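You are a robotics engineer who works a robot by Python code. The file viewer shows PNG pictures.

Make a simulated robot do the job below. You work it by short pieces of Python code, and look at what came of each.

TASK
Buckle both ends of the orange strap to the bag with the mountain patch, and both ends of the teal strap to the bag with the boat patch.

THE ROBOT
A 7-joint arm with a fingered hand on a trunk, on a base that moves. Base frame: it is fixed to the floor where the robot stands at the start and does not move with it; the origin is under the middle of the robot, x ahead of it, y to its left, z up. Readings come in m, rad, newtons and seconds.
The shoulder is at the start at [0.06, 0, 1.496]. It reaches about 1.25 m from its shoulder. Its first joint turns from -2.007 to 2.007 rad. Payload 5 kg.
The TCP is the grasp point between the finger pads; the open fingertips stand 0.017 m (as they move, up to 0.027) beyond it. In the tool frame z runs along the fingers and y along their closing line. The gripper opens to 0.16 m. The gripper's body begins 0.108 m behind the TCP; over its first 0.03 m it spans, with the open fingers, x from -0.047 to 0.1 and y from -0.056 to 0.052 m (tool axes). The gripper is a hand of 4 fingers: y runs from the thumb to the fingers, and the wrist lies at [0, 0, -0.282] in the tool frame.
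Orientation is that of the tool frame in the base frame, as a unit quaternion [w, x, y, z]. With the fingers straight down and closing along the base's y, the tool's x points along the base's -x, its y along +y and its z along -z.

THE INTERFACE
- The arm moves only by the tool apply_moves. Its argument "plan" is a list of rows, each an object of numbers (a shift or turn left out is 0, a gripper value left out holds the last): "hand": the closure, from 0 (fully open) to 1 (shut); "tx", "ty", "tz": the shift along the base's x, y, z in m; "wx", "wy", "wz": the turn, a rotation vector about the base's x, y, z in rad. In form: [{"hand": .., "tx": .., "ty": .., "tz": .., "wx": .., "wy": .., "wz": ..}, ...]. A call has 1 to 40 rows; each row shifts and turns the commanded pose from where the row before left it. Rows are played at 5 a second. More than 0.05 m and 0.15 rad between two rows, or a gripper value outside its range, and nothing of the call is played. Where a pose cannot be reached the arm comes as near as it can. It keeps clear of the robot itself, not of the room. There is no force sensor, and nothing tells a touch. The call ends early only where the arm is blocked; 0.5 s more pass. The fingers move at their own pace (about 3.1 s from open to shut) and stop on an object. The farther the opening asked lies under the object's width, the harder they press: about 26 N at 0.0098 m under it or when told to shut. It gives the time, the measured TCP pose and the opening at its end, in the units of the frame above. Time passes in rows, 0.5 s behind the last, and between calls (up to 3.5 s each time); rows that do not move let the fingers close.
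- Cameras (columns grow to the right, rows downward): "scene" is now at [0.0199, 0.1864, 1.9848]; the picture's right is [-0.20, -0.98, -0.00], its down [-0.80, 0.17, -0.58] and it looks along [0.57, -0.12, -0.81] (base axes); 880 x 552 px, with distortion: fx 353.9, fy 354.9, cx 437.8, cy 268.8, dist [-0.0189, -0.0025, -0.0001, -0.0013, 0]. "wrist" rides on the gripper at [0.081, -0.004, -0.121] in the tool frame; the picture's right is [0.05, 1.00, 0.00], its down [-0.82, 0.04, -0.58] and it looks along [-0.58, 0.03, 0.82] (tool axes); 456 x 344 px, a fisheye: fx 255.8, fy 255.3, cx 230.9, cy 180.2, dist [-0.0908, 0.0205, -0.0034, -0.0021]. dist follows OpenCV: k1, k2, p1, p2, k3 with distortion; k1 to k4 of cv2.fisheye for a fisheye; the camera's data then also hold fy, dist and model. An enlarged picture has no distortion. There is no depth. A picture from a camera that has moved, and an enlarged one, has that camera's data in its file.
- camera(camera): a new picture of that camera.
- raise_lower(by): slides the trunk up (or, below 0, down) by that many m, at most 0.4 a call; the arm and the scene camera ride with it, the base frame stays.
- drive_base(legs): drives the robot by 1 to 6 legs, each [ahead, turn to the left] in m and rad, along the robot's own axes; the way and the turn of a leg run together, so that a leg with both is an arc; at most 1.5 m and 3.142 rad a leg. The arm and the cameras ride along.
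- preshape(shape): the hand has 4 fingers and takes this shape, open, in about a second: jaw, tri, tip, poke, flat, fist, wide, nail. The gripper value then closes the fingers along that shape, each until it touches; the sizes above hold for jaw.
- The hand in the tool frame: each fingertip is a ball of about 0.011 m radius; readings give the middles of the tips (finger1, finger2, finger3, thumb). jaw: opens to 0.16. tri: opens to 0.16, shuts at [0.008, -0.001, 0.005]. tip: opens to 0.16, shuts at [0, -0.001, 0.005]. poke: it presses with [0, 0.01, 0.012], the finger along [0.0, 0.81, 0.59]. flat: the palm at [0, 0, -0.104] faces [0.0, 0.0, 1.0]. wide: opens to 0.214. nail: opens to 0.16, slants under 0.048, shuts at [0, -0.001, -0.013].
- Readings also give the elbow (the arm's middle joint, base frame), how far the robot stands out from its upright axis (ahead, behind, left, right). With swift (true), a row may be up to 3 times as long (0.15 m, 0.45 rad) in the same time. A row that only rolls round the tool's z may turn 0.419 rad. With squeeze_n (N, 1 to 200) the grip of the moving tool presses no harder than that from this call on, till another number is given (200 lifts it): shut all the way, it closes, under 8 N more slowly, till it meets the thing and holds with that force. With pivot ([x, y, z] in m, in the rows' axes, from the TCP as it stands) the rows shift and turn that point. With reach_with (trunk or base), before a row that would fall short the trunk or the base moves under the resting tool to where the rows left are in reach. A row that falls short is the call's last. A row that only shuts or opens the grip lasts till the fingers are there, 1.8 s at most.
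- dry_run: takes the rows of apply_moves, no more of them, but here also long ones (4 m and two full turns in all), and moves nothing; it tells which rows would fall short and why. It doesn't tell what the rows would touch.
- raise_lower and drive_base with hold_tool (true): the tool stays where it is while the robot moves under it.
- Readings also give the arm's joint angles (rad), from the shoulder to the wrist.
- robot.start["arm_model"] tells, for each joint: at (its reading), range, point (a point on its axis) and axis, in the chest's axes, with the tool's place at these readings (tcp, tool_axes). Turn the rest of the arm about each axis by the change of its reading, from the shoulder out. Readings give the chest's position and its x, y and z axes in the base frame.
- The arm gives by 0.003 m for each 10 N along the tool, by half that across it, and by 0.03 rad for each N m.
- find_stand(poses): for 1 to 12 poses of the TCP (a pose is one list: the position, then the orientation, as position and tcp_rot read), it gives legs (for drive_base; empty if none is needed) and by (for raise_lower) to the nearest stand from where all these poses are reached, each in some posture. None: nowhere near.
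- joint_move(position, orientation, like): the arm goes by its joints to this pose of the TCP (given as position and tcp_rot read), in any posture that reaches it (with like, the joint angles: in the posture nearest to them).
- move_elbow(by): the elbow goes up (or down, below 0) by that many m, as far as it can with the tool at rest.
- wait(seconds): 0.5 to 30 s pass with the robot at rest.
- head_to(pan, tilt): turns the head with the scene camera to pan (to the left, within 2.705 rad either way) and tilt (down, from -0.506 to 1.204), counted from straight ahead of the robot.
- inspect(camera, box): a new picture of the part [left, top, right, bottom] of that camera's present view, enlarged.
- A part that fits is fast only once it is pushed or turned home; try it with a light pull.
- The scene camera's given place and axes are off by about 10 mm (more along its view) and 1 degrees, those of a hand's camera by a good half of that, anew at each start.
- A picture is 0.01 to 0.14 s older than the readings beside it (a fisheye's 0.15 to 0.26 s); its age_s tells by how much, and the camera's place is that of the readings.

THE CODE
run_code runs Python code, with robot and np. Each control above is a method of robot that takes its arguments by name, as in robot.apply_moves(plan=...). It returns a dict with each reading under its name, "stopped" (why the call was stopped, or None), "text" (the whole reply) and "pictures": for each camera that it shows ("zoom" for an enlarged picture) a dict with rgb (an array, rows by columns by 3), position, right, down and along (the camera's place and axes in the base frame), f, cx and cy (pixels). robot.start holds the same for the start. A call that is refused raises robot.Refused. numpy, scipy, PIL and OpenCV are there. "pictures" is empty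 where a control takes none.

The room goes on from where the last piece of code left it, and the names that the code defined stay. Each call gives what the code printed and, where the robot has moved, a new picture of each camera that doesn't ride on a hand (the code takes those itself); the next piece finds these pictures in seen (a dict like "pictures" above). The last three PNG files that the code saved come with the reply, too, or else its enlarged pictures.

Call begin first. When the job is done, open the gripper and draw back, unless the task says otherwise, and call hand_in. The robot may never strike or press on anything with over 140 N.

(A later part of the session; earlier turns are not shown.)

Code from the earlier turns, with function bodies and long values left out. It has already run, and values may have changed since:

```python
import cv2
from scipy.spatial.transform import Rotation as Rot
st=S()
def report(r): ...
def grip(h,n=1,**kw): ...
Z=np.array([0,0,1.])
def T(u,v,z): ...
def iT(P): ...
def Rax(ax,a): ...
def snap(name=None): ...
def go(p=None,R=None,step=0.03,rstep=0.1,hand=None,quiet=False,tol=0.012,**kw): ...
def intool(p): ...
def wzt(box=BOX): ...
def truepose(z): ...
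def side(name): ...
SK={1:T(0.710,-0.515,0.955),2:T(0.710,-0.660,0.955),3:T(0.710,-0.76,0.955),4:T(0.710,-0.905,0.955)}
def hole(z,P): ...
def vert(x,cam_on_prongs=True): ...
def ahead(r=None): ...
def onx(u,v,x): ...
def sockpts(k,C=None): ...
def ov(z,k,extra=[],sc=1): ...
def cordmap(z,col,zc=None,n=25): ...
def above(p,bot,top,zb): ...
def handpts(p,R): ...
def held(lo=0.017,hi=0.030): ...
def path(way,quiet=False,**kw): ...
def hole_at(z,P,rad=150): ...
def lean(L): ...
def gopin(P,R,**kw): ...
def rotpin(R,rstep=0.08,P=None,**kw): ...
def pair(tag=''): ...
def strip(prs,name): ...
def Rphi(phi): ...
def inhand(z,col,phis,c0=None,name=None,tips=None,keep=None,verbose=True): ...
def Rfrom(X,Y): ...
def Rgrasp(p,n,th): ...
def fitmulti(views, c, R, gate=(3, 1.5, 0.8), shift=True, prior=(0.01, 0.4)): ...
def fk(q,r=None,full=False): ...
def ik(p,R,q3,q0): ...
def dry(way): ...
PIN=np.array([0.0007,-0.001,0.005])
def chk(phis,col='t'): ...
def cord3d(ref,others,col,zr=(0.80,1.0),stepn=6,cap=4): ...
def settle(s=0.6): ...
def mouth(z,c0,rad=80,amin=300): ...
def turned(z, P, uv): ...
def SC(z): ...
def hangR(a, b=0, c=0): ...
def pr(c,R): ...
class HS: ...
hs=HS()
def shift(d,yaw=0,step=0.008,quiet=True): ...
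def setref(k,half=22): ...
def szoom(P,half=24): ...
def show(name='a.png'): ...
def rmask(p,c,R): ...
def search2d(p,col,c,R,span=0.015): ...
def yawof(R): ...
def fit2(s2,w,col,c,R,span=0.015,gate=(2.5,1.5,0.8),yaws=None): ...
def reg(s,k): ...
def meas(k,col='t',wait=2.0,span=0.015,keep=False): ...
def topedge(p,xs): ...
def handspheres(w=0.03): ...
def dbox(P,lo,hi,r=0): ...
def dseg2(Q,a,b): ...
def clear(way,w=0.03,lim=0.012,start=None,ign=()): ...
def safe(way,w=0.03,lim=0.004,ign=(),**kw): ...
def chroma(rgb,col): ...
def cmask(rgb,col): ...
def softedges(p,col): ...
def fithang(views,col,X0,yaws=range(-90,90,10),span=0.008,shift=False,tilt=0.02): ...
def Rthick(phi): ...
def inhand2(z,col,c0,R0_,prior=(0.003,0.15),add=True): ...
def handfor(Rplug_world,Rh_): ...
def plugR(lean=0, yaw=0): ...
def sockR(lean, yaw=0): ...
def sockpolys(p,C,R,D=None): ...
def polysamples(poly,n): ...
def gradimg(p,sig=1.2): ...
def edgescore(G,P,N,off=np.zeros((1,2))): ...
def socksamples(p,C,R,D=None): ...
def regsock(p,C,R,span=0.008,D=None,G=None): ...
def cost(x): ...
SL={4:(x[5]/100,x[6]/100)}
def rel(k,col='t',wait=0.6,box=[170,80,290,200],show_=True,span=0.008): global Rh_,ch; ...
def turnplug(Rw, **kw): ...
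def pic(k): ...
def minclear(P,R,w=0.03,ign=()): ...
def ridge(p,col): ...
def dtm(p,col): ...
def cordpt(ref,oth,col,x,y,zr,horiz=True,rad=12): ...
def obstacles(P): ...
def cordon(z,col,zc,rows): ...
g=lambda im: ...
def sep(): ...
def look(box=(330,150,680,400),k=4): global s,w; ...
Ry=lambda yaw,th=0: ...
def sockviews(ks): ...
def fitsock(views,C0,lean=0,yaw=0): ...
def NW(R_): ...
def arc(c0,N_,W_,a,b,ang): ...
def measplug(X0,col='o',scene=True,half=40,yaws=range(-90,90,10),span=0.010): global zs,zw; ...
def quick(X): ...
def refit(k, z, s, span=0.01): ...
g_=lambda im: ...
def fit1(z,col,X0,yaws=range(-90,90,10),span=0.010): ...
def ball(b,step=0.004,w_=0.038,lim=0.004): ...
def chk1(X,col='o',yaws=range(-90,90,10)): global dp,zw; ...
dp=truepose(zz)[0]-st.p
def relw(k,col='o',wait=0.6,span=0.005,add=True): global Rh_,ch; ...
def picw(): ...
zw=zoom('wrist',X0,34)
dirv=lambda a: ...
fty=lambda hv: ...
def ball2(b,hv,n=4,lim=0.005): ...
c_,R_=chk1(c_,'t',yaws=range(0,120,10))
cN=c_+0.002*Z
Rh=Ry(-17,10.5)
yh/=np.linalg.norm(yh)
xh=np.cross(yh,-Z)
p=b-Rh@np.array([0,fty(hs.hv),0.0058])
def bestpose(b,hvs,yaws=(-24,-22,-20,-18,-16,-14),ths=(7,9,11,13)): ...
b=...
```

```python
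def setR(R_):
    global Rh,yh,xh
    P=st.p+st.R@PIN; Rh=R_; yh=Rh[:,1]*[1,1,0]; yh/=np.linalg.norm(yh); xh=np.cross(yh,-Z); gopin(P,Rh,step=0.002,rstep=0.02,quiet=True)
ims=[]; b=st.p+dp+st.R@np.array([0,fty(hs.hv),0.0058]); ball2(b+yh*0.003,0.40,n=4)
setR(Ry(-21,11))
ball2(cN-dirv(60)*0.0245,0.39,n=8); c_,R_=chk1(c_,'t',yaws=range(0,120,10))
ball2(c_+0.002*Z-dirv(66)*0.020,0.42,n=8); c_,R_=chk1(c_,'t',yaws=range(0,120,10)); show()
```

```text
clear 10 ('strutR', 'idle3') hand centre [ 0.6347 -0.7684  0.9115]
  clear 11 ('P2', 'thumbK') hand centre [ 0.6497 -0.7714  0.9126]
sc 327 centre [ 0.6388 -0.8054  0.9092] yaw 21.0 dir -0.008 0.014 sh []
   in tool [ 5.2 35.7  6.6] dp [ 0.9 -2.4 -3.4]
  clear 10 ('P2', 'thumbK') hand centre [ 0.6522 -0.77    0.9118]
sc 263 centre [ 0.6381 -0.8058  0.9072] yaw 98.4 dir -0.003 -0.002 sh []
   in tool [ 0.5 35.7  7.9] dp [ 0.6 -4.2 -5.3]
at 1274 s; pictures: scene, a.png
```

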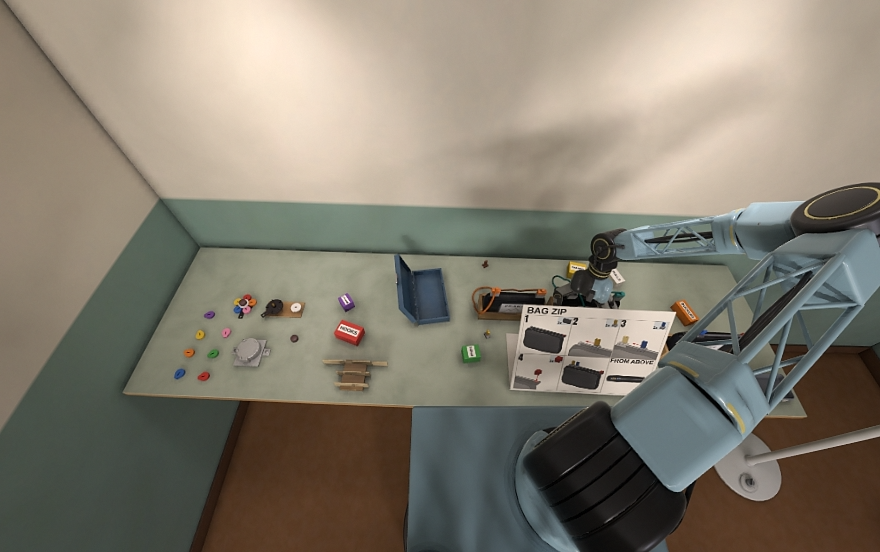

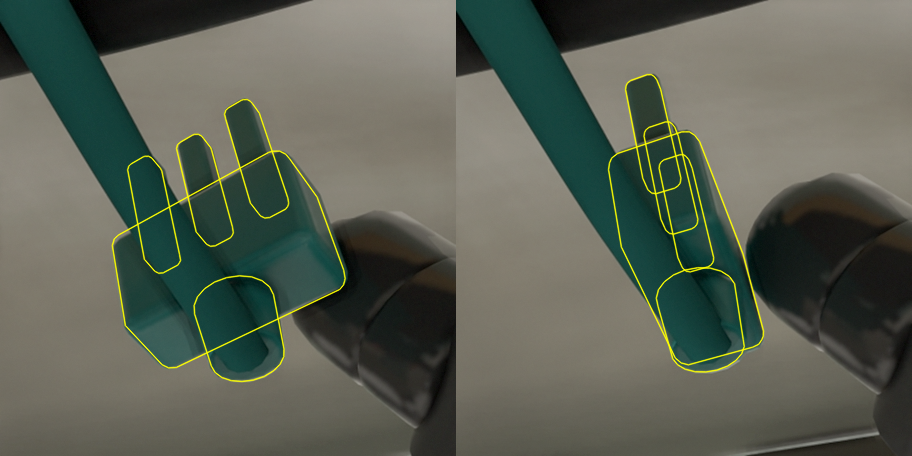

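```python
ims=[]
ball2(c_+0.002*Z-dirv(71)*0.017,0.46,n=6); c_,R_=chk1(c_,'t',yaws=range(40,120,10))
setR(Ry(-19,10))
def carry(d=0.006,dh=0.065):
    global c_,R_
    b=st.p+dp+Rh@np.array([0,fty(hs.hv),0.0058]); x_=(c_-b)@xh
    b=b+dirv(92)*d+xh*np.clip(0.4*x_,-0.001,0.001)
    ball2(b,hs.hv+dh,n=6); c_,R_=chk1(c_+dirv(92)*d,'t',yaws=range(40,120,10))
carry(); carry(); show()
```

```text
clear 10 ('boat', 'thumbtip') hand centre [ 0.6529 -0.7711  0.9099]
sc 336 centre [ 0.6387 -0.8035  0.9104] yaw 71.8 dir -0.006 0.033 sh []
   in tool [ 0.1 35.3  6.2] dp [ 0.2 -2.9 -3.7]
  clear 11 ('P2', 'thumbK') hand centre [ 0.6501 -0.7685  0.9114]
sc 152 centre [ 0.6412 -0.7968  0.9124] yaw 90.1 dir -0.013 0.031 sh []
   in tool [-0.3 29.6  3.6] dp [ 2.  -2.4 -4.3]
  clear 11 ('boat', 'thumbtip') hand centre [ 0.65   -0.7669  0.9109]
sc 295 centre [ 0.6399 -0.793   0.9114] yaw 87.5 dir 0.002 0.085 sh []
   in tool [-2.3 25.3  5.9] dp [ 3.3 -4.6 -3.4]
at 1282 s; pictures: scene, a.png
```

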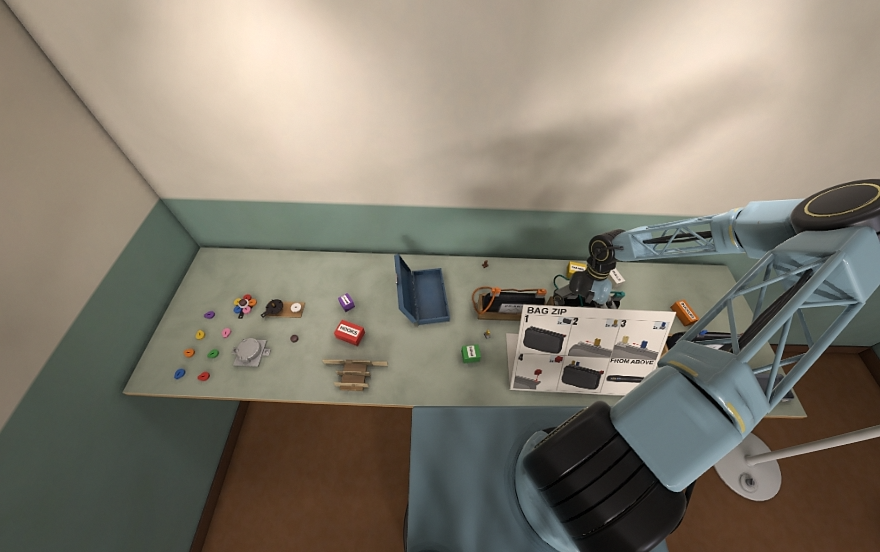

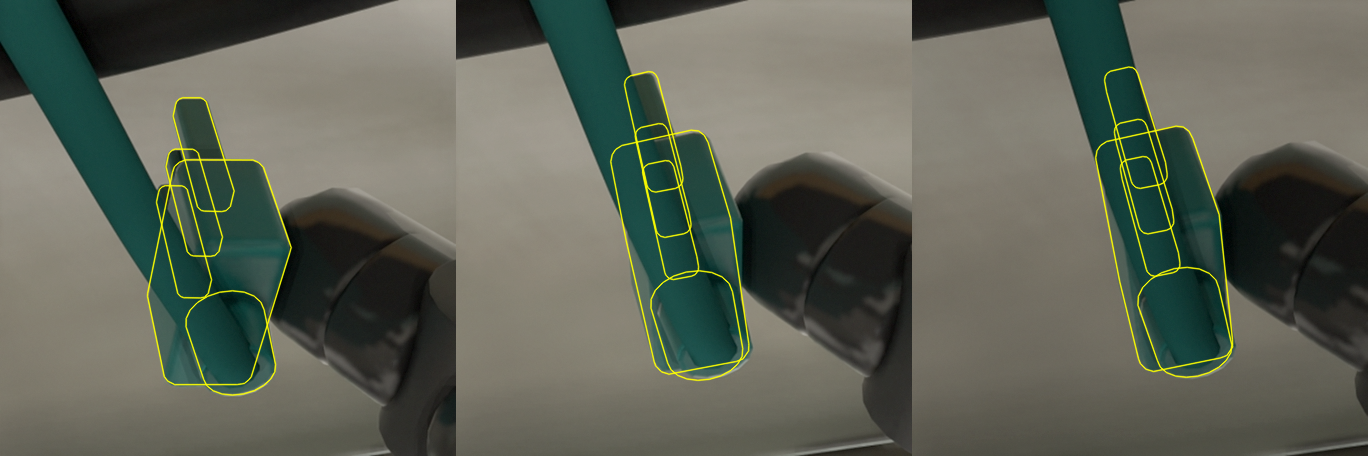

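```python
ims=[]
carry(0.006,0.085); carry(0.006,0.085); carry(0.006,0.08); show(); print(hs.hv,st.last['fingertips'])
```

```text
clear 9 ('boat', 'thumbtip') hand centre [ 0.6482 -0.7691  0.9118]
sc 235 centre [ 0.6391 -0.7861  0.9113] yaw 74.9 dir 0.023 0.118 sh []
   in tool [-0.8 19.1  4.9] dp [ 2.2 -3.  -4.2]
  clear 10 ('boat', 'thumb') hand centre [ 0.6445 -0.7678  0.9109]
sc 182 centre [ 0.6498 -0.7834  0.9215] yaw 81.0 dir -0.002 0.012 sh []
   in tool [ 8.1 10.8 -7. ] dp [ 2.6 -4.5 -4.2]
  clear 8 ('boat', 'thumb') hand centre [ 0.6435 -0.7695  0.9109]
sc 208 centre [ 0.6572 -0.7798  0.9283] yaw 78.7 dir -0.008 -0.040 sh []
   in tool [ 14.6   4.8 -14.6] dp [ 2.1 -3.8 -3.8]
0.84 [[0.0307, 0.1255, -0.0142], [0.0003, 0.0232, 0.0056], [-0.0297, 0.1249, -0.015], [-0.0004, -0.0254, 0.0033]]
at 1290 s; pictures: scene, a.png
```

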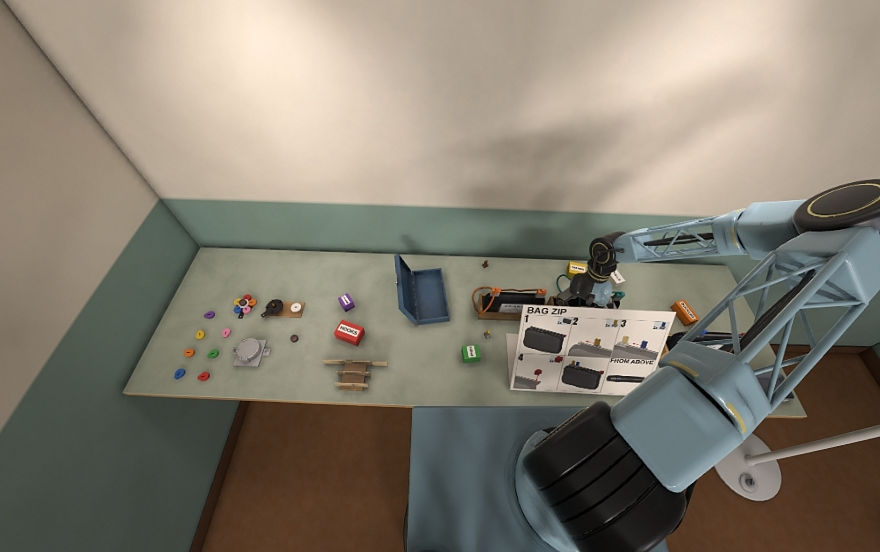

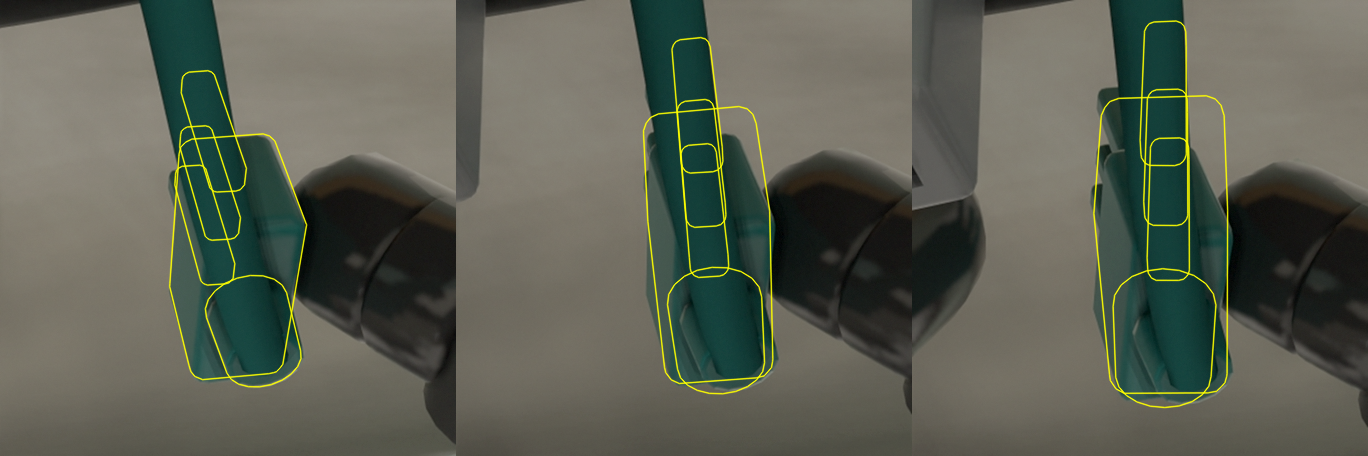

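```python
def chk2(c0,tilts=(0,0.1,0.2,0.3,0.4),yaws=(-10,0,10),col='t'):
    global dp,zw
    settle(0.6); zw=wzt([185,105,285,205]); dp=truepose(zw)[0]-st.p; p=intool(zw); E=softedges(p,col); best=None
    for tl in tilts:
        for yw in yaws:
            R0_=Rot.from_rotvec([tl,0,0]).as_matrix()@Rot.from_rotvec([0,0,np.radians(yw)]).as_matrix()@Rthick(10)
            r=fitmulti([(p,E)],np.array(c0),R0_,gate=(2.0,1.0,0.6),prior=(0.001,0.08))
            if best is None or r[0]>best[0]: best=r
    sc,(c,R),ov_,_=best; X=R[:,0]
    print('sc %.0f'%sc,'centre',np.round(c*1000,1),'phi %.1f'%np.degrees(np.arctan2(X[0],X[2])),'X.y %.3f Y.y %.3f'%(R[1,0],R[1,1]),'ball',st.last['fingertips'][1]); ims.append(ov_[0]); return c,R
ims=[]; cc,RR=chk2([0,0.006,0.005]); ims.append(g_(zw['rgb'])); show(); w=snap('w.png')
P=st.p+dp+Rh@PIN
for roll in (-0.2,-0.1,0,0.1,0.2):
    R_=Rax(xh,roll)@Rh; print(roll,iT(R_[:,2]),minclear(P,R_,w=0.024))
```

```text
sc 338 centre [-1.3  6.3  4.5] phi 6.9 X.y -0.219 Y.y -0.019 ball [0.0003, 0.0232, 0.0056]
-0.2 [-0.2279 -0.1285 -0.9652] (np.float64(0.008824345268986426), 'boat', 'thumb')
-0.1 [-0.1962 -0.0364 -0.9799] (np.float64(0.008802048115262034), 'boat', 'thumb')
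0 [-0.1642  0.0565 -0.9848] (np.float64(0.009160410188182753), 'boat', 'thumb')
0.1 [-0.1322  0.1495 -0.9799] (np.float64(0.009885412344831103), 'boat', 'thumb')
0.2 [-0.1005  0.2415 -0.9652] (np.float64(0.009456320939145845), 'strutR', 'idle3')
at 1290 s; pictures: scene, a.png, w.png
```

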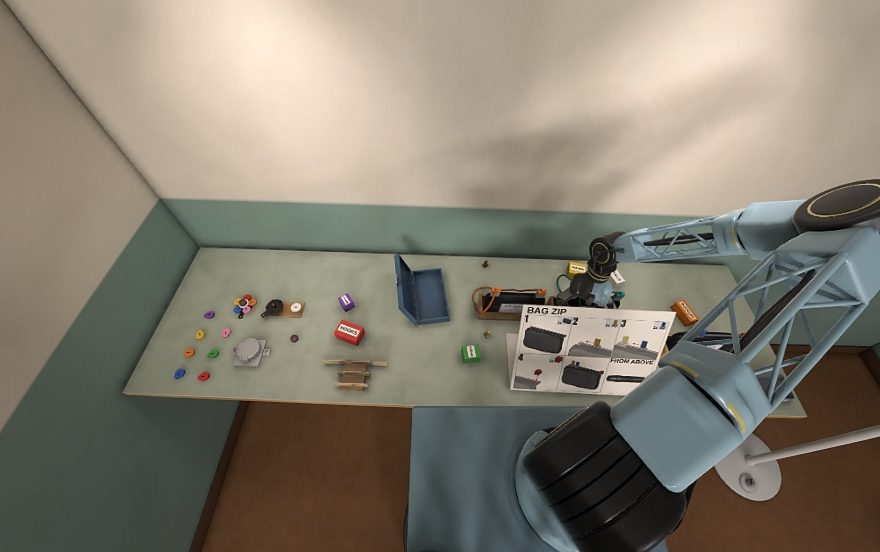

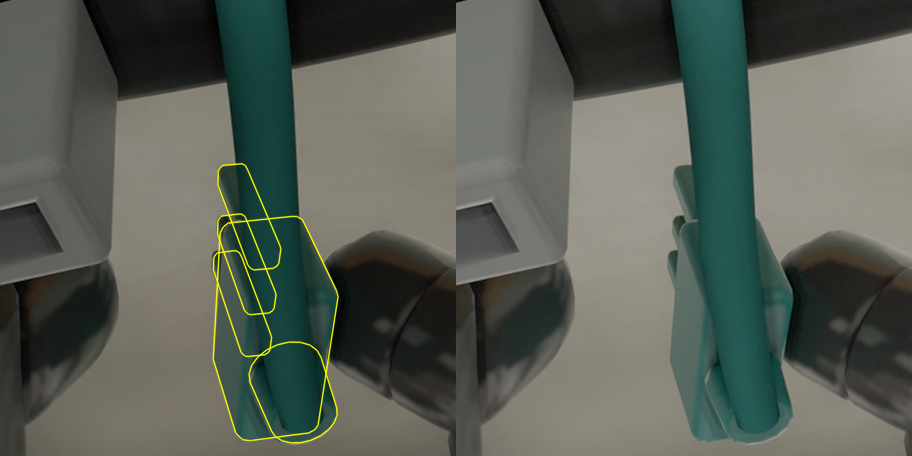

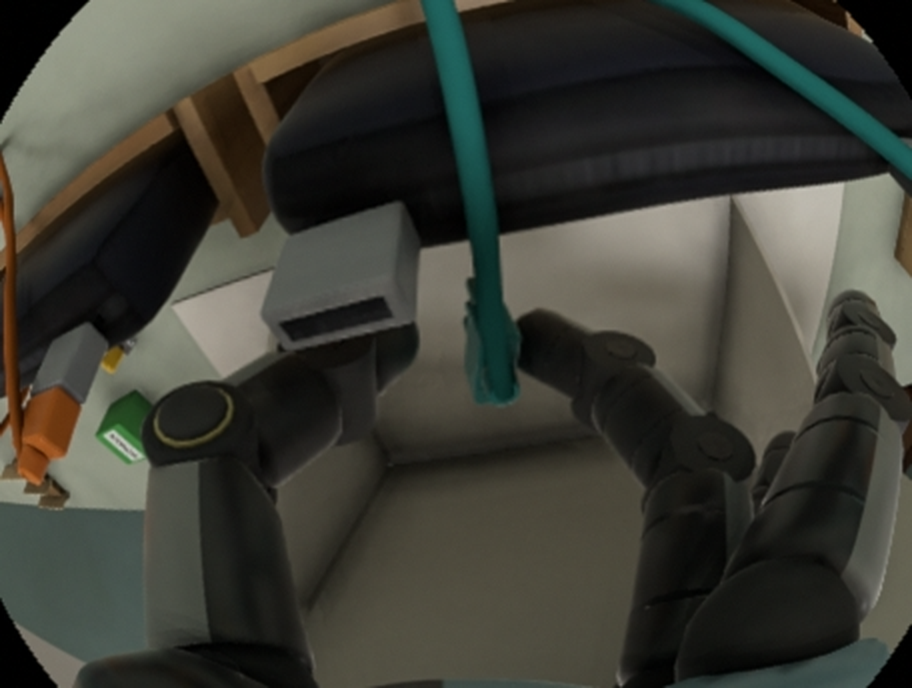

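```python
ims=[]; ft=np.array([0,fty(hs.hv),0.0058]); b=st.p+Rh@ft-xh*0.001+0.001*Z
Rn_=Rax(xh,0.14)@Rh; p=b-Rn_@ft; print(minclear(p+dp+Rn_@PIN,Rn_,w=0.024))
go(p,Rn_,step=0.002,rstep=0.025,quiet=True); Rh=Rn_
cc,RR=chk2([0,0.006,0.006],tilts=(0,0.1,0.2))
grip(0.885,3,squeeze_n=6); hs.hv=0.885; cc,RR=chk2(cc-[0,0.003,0],tilts=(0,0.1,0.2)); show()
```

```text
(np.float64(0.009654495090282832), 'strutR', 'idle3')
sc 290 centre [-0.2  5.8  5. ] phi 5.9 X.y -0.060 Y.y 0.073 ball [0.0003, 0.0232, 0.0056]
grip 0.885 w 0.0199 tips [[0.0306, 0.1245, -0.0146], [0.0005, 0.02, 0.0067], [-0.0298, 0.1239, -0.0134], [0.0003, -0.0216, 0.0041]] None
sc 212 centre [-0.9  2.7  4.7] phi 6.7 X.y -0.091 Y.y 0.001 ball [0.0005, 0.02, 0.0067]
at 1295 s; pictures: scene, a.png
```

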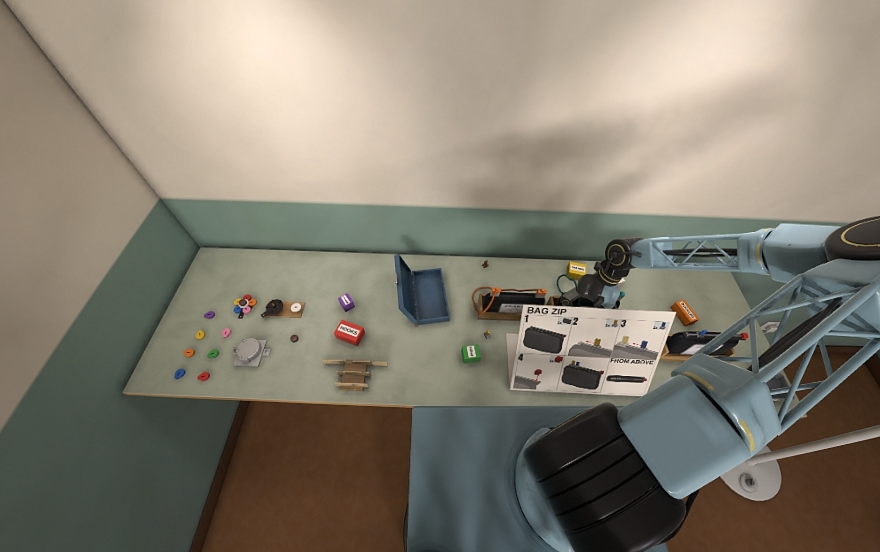

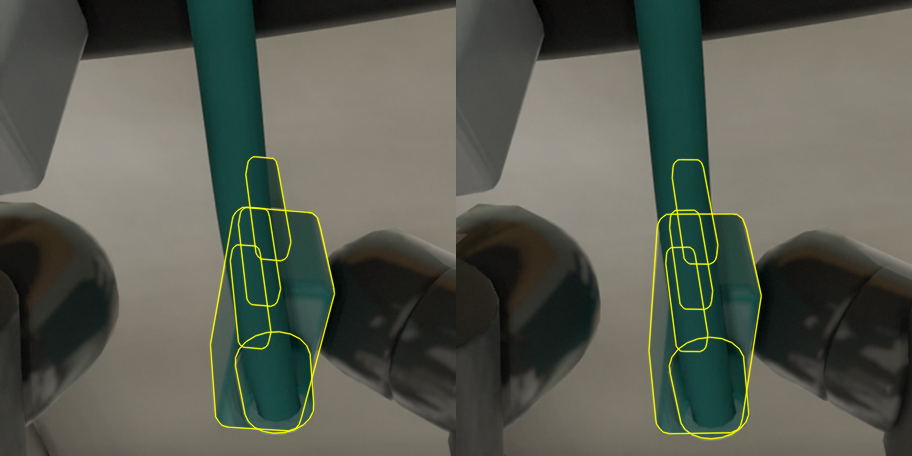

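```python
ims=[]; go(st.p+Rh[:,1]*0.001+0.0005*Z,step=0.001,quiet=True)
grip(0.92,2,squeeze_n=10); grip(1.0,5,squeeze_n=10); settle(0.6); held(0.004,0.014)
z=wzt([170,80,290,200])
ch,Rh_=inhand2(z,'t',np.array([-0.0005,-0.0013,0.0055]),Rot.from_rotvec([0.09,0,0]).as_matrix()@Rthick(8),prior=(0.002,0.08)); ims.append(g_(z['rgb'])); show()
```

```text
grip 0.92 w 0.0115 tips [[0.0302, 0.112, -0.0052], [0.0, 0.0155, 0.0065], [-0.0301, 0.1075, -0.0018], [-0.0005, -0.0175, 0.0043]] None
grip 1.0 w 0.012 tips [[0.0299, 0.0959, 0.004], [0.0002, 0.0128, 0.0049], [-0.0301, 0.0948, 0.0042], [-0.0006, -0.017, 0.0027]] None
  in hand sc 125 centre [-2.8 -1.5  5.5] phi 20.6 pinch in plug [0.7 3.4 0.7] X.y -0.056 Y.y -0.057 w 0.012 t 1298.9
at 1299 s; pictures: scene, a.png
```

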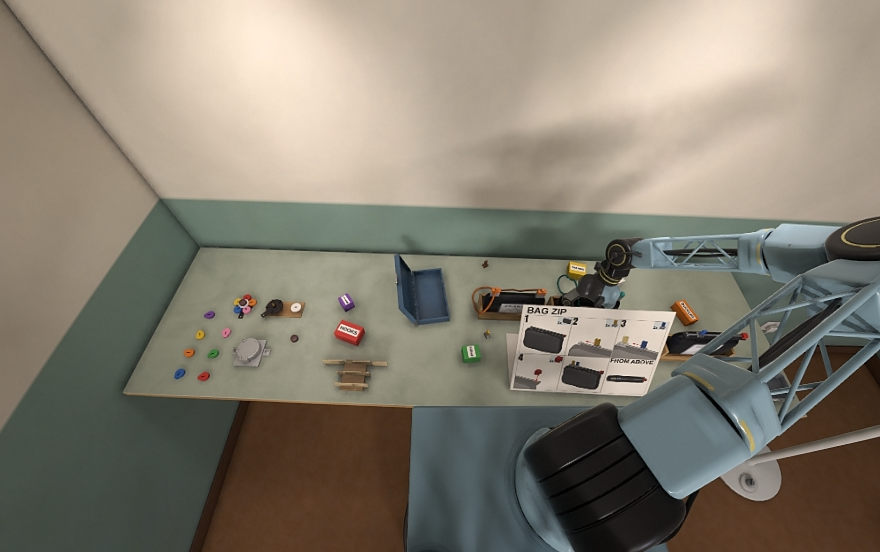

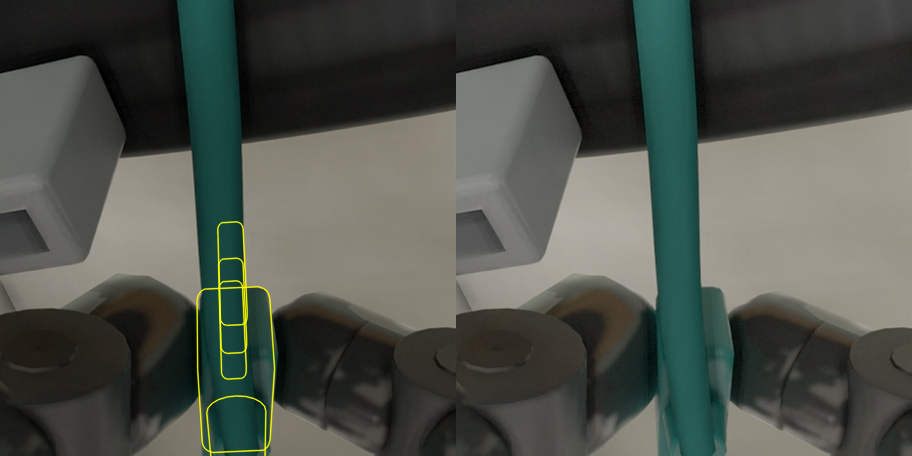

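```python
P0=st.p+st.R@PIN
ch=np.array([-0.0022,-0.0014,0.0045]); Rh_=Rot.from_rotvec([0.08,0,0]).as_matrix()@Rthick(8)
SL[3]=SL[4]; Ri=handfor(plugR(0.11,0.004),Rh_)
way=[(P0+T(0.002,0.002,0.025),Ry(-18,10),0.005),(P0+T(0.012,0.004,0.06),Ry(-16,10),0.006),(T(0.685,-0.765,1.02),Ry(-10,10),0.008),(T(0.695,-0.765,1.04),Ry(40,10),0.01),(T(0.696,-0.762,1.025),Ri,0.01)]
r=dry([(P-R@PIN,R) for P,R,_ in way]); assert 'every row' in r['text']
safe(way,w=0.01,lim=0.006); settle(0.6); held(0.004,0.014); report(st.last); ims=[]
zz=wzt([170,90,290,210]); ch,Rh_=inhand2(zz,'t',ch,Rh_,prior=(0.002,0.08)); ims.append(g_(zz['rgb'])); show(); look(box=(480,230,680,345),k=7)
```

```text
7 every row is in reach
fingertips at the last pose, as now bent (base frame): [[0.935, -0.543, 1.036], [0.864, -0.591, 1.024], [0.948, -0.601, 1.044], [0.834, -0.597, 1.02]]
  clearance mm: {'card': (11, 'palm')}
t 1308.8 pos [ 0.8512 -0.5951  1.0255] err mm [ 4.5 -5.1 -4.6] rot err [ 0.006  0.002 -0.002] w 0.012 q [ 1.12  1.08  0.89  2.11  1.41 -0.75 -2.13] 
  in hand sc 139 centre [-3.  -1.6  4.4] phi 7.8 pinch in plug [1.1 3.5 0.8] X.y -0.085 Y.y -0.032 w 0.012 t 1308.8
sep 0.0299 tcp [ 0.696  -0.762   1.0301]
at 1309 s; pictures: scene, a.png, s.png, w.png
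```

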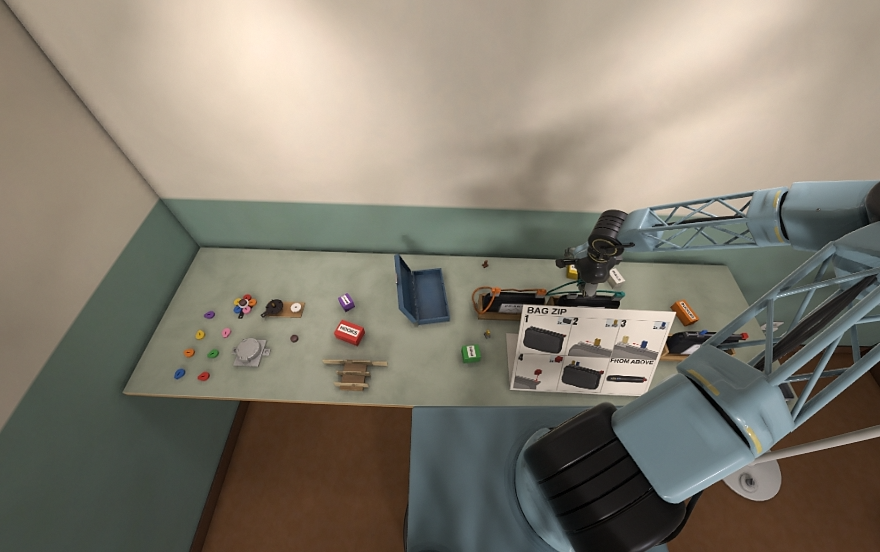

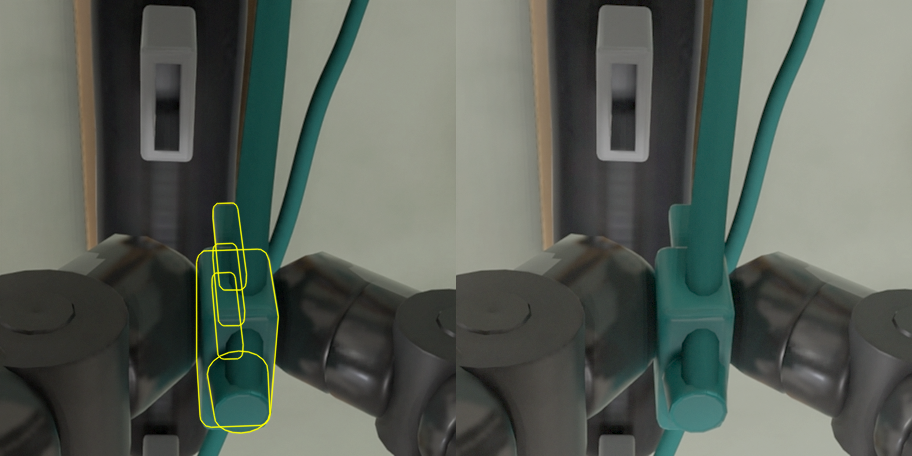

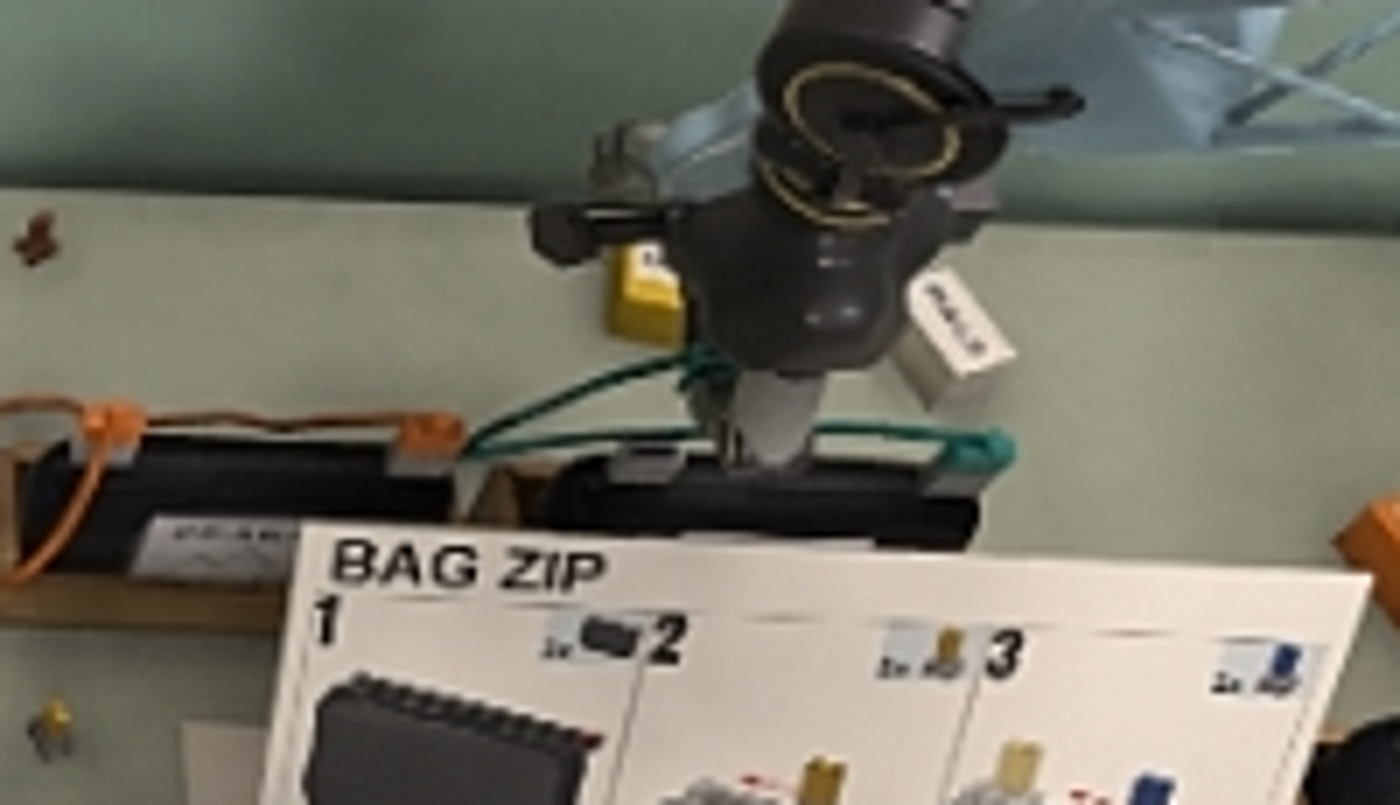

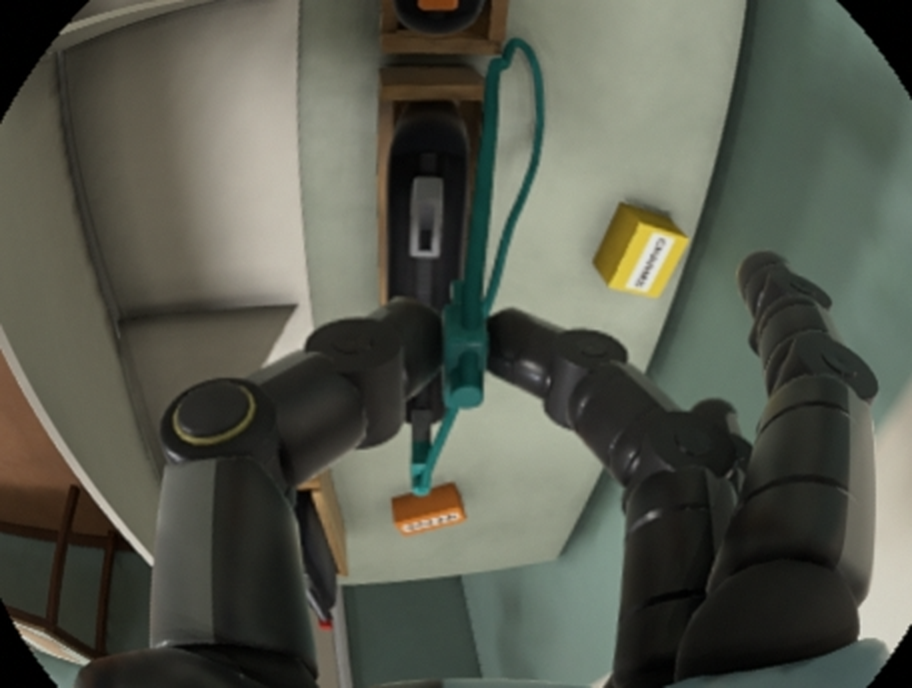

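```python
ims=[]; s1=szoom(SK[3]+0.012*Z); refit(3,zz,s1,span=0.012); dp=truepose(zz)[0]-st.p; print(iT(dp))
Ri=handfor(plugR(-SL[3][0],SL[3][1]),Rh_); tipT=ch+0.0262*Rh_[:,0]; Rs=sockR(*SL[3])
p=SK[3]+0.010*Rs[:,2]-Ri@tipT-dp
safe([(p+Ri@PIN+0.015*Z,Ri,0.005),(p+Ri@PIN,Ri,0.004)],w=0.01,lim=0.007)
BX=[170,88,290,208]
t,Rs=rel(3,'t',show_=2,box=BX); t,Rs=rel(3,'t',wait=0,box=BX); zc=wzt([195,100,265,170]); ims.append(cv2.resize(g_(zc['rgb']),(800,800),interpolation=cv2.INTER_CUBIC)); show()
```

```text
socket 3 [ 0.6939 -0.762   0.955 ] lean -0.122 yaw -0.001
[ 0.002  -0.0038 -0.0052]
  clearance mm: {}
  in hand sc 167 centre [-2.9 -1.5  3.9] phi 9.2 pinch in plug [1.6 3.4 0.7] X.y -0.091 Y.y -0.024 w 0.012 t 1311.6
tip-mouth (socket axes) both [-0.5  1.1 11.4] wrist only [-0.3  0.8 10.5] sc 222 tilt u -0.011 v 0.008 yaw -0.018 reg [0.6 0.1] [-2.4 -3.6] 0.43 0.66
  in hand sc 141 centre [-2.8 -1.5  3.9] phi 8.5 pinch in plug [1.6 3.3 0.7] X.y -0.089 Y.y -0.023 w 0.012 t 1311.6
tip-mouth (socket axes) both [-0.7  0.8 11.2] wrist only [-0.   0.6 10.4] sc 207 tilt u -0.042 v 0.004 yaw -0.049 reg [0.4 0.1] [-2.4 -3.6] 0.56 0.56
at 1312 s; pictures: scene, a.png
```

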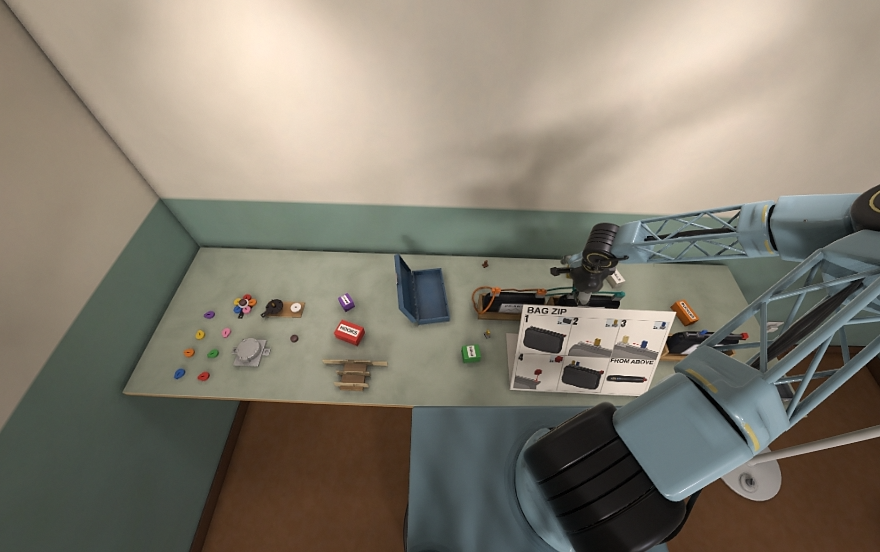

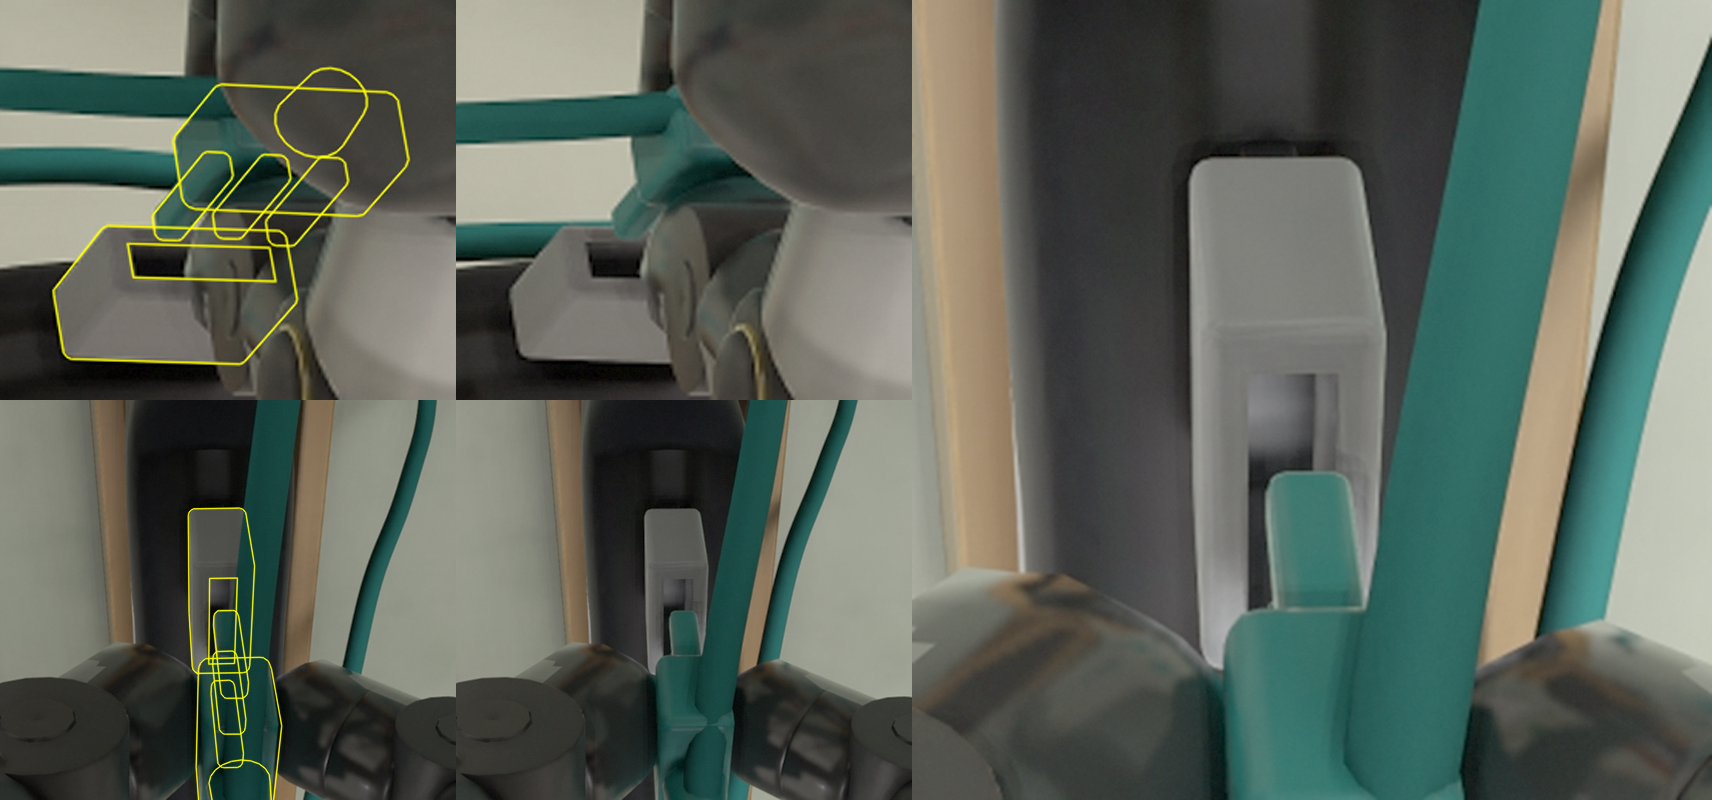

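```python
ims=[]; t,Rs=rel(3,'t',wait=1.0,box=BX,show_=False,span=0.005)
p,R_=turnplug(plugR(-SL[3][0],SL[3][1])); p=p-Rs@(t-[0,0.0,0.003])
go(p,R_,step=0.002,rstep=0.02,quiet=True); t,Rs=rel(3,'t',wait=1.2,show_=2,span=0.005,box=BX); t2,Rs=rel(3,'t',wait=0,span=0.005,box=BX)
zc=wzt([200,114,260,174]); ims.append(cv2.resize(g_(zc['rgb']),(800,800),interpolation=cv2.INTER_CUBIC)); show()
```

```text
in hand sc 140 centre [-2.8 -1.4  3.7] phi 8.4 pinch in plug [1.7 3.2 0.7] X.y -0.091 Y.y -0.022 w 0.012 t 1313.5
tip-mouth (socket axes) both [-0.7  0.8 11.3] wrist only [-0.1  0.5 10.6] sc 202 tilt u -0.043 v 0.003 yaw -0.048 reg [0.4 0. ] [-2.4 -3.6] 0.56 0.58
  in hand sc 137 centre [-2.6 -1.5  3.6] phi 8.3 pinch in plug [1.9 3.1 0.7] X.y -0.093 Y.y -0.023 w 0.012 t 1315.9
tip-mouth (socket axes) both [-0.2  0.3  4.4] wrist only [ 0.2 -0.4  3.1] sc 186 tilt u -0.030 v -0.009 yaw -0.026 reg [0.5 0.1] [-2.3 -3.6] 0.38 0.51
  in hand sc 139 centre [-2.5 -1.5  3.4] phi 8.2 pinch in plug [2.  2.9 0.7] X.y -0.094 Y.y -0.021 w 0.012 t 1315.9
tip-mouth (socket axes) both [-0.1  0.2  4.3] wrist only [ 0.1 -0.3  3.2] sc 189 tilt u -0.021 v -0.011 yaw -0.016 reg [0.5 0.1] [-2.3 -3.6] 0.38 0.51
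at 1316 s; pictures: scene, a.png
```

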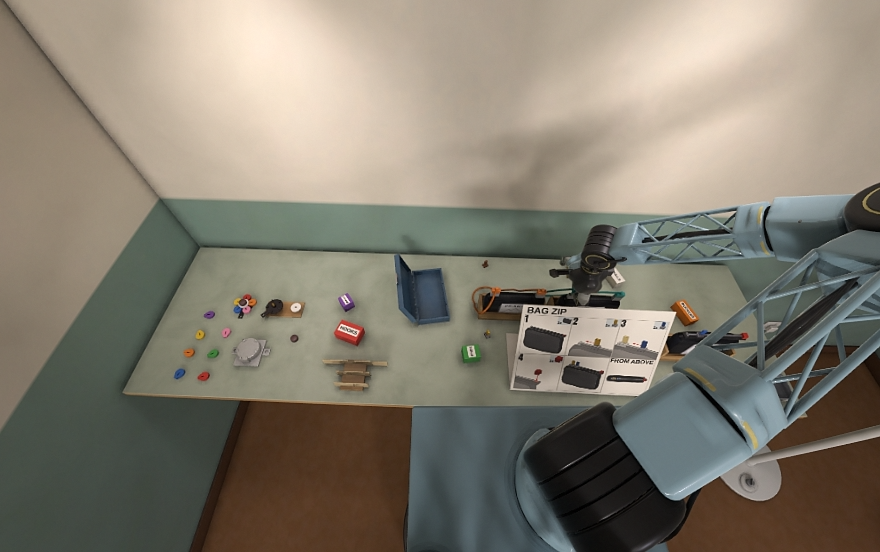

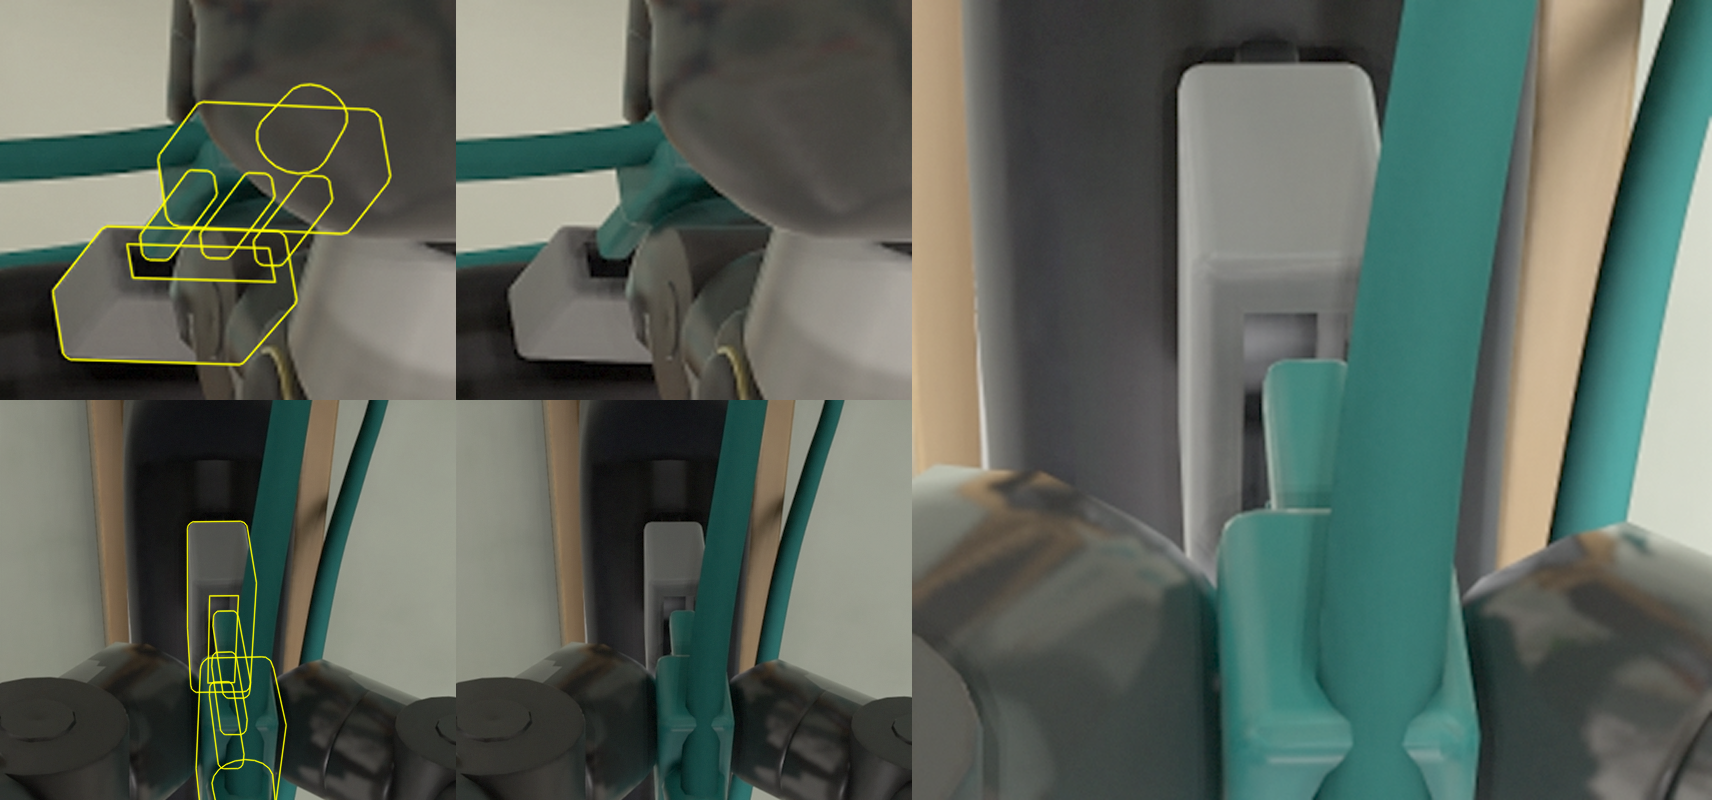

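```python
ims=[]; e0=np.array(st.last['position'])-st.p; ax=-Rs[:,2]; pstart=st.p.copy()
go(st.p+Rs@np.array([-0.0003,-0.0002,-0.003]),step=0.001,quiet=True); pic(3); t,_=rel(3,'t',wait=0,span=0.004,show_=False,box=BX)
go(st.p+Rs@np.array([-np.clip(t[0],-0.0008,0.0008),-np.clip(t[1],-0.0008,0.0008),-0.003]),step=0.001,quiet=True); pic(3); t,_=rel(3,'t',wait=0,span=0.004,show_=False,box=BX)
go(st.p+ax*0.0025,step=0.001,quiet=True); pic(3); t,_=rel(3,'t',wait=0,span=0.004,show_=False,box=BX); show()
```

```text
give mm [ 1.1  1.5 -0.5] z 0.9849 w 0.012
  in hand sc 143 centre [-2.4 -1.5  3.3] phi 8.2 pinch in plug [2.1 2.8 0.8] X.y -0.089 Y.y -0.027 w 0.012 t 1317.5
tip-mouth (socket axes) both [-0.5  0.8  1.3] wrist only [-0.3  0.7  0.6] sc 179 tilt u -0.019 v -0.007 yaw -0.016 reg [-0.2  0.1] [-2.9 -3.6] 0.32 0.43
   give mm [ 1.3 -0.2 -0.8] z 0.9817 w 0.012
  in hand sc 138 centre [-2.3 -1.5  3.2] phi 8.2 pinch in plug [2.2 2.7 0.8] X.y -0.088 Y.y -0.028 w 0.012 t 1319.1
tip-mouth (socket axes) both [ 0.3 -0.5 -1.7] wrist only [ 0.4  0.3 -2.9] sc 200 tilt u 0.002 v -0.051 yaw 0.009 reg [ 1.8 -0. ] [-2.5 -4. ] 0.31 0.39
   give mm [0.5 0.4 1.1] z 0.981 w 0.0109
  in hand sc 109 centre [-2.3 -0.7  3.2] phi 7.5 pinch in plug [2.2 2.7 0. ] X.y -0.129 Y.y -0.026 w 0.0109 t 1320.5
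tip-mouth (socket axes) both [ 0.2 -0.6 -2.3] wrist only [-0.1 -0.5 -3.9] sc 170 tilt u -0.026 v -0.055 yaw 0.009 reg [1.1 0.9] [-2.5 -4.1] 0.31 0.4
at 1320 s; pictures: scene, a.png
```

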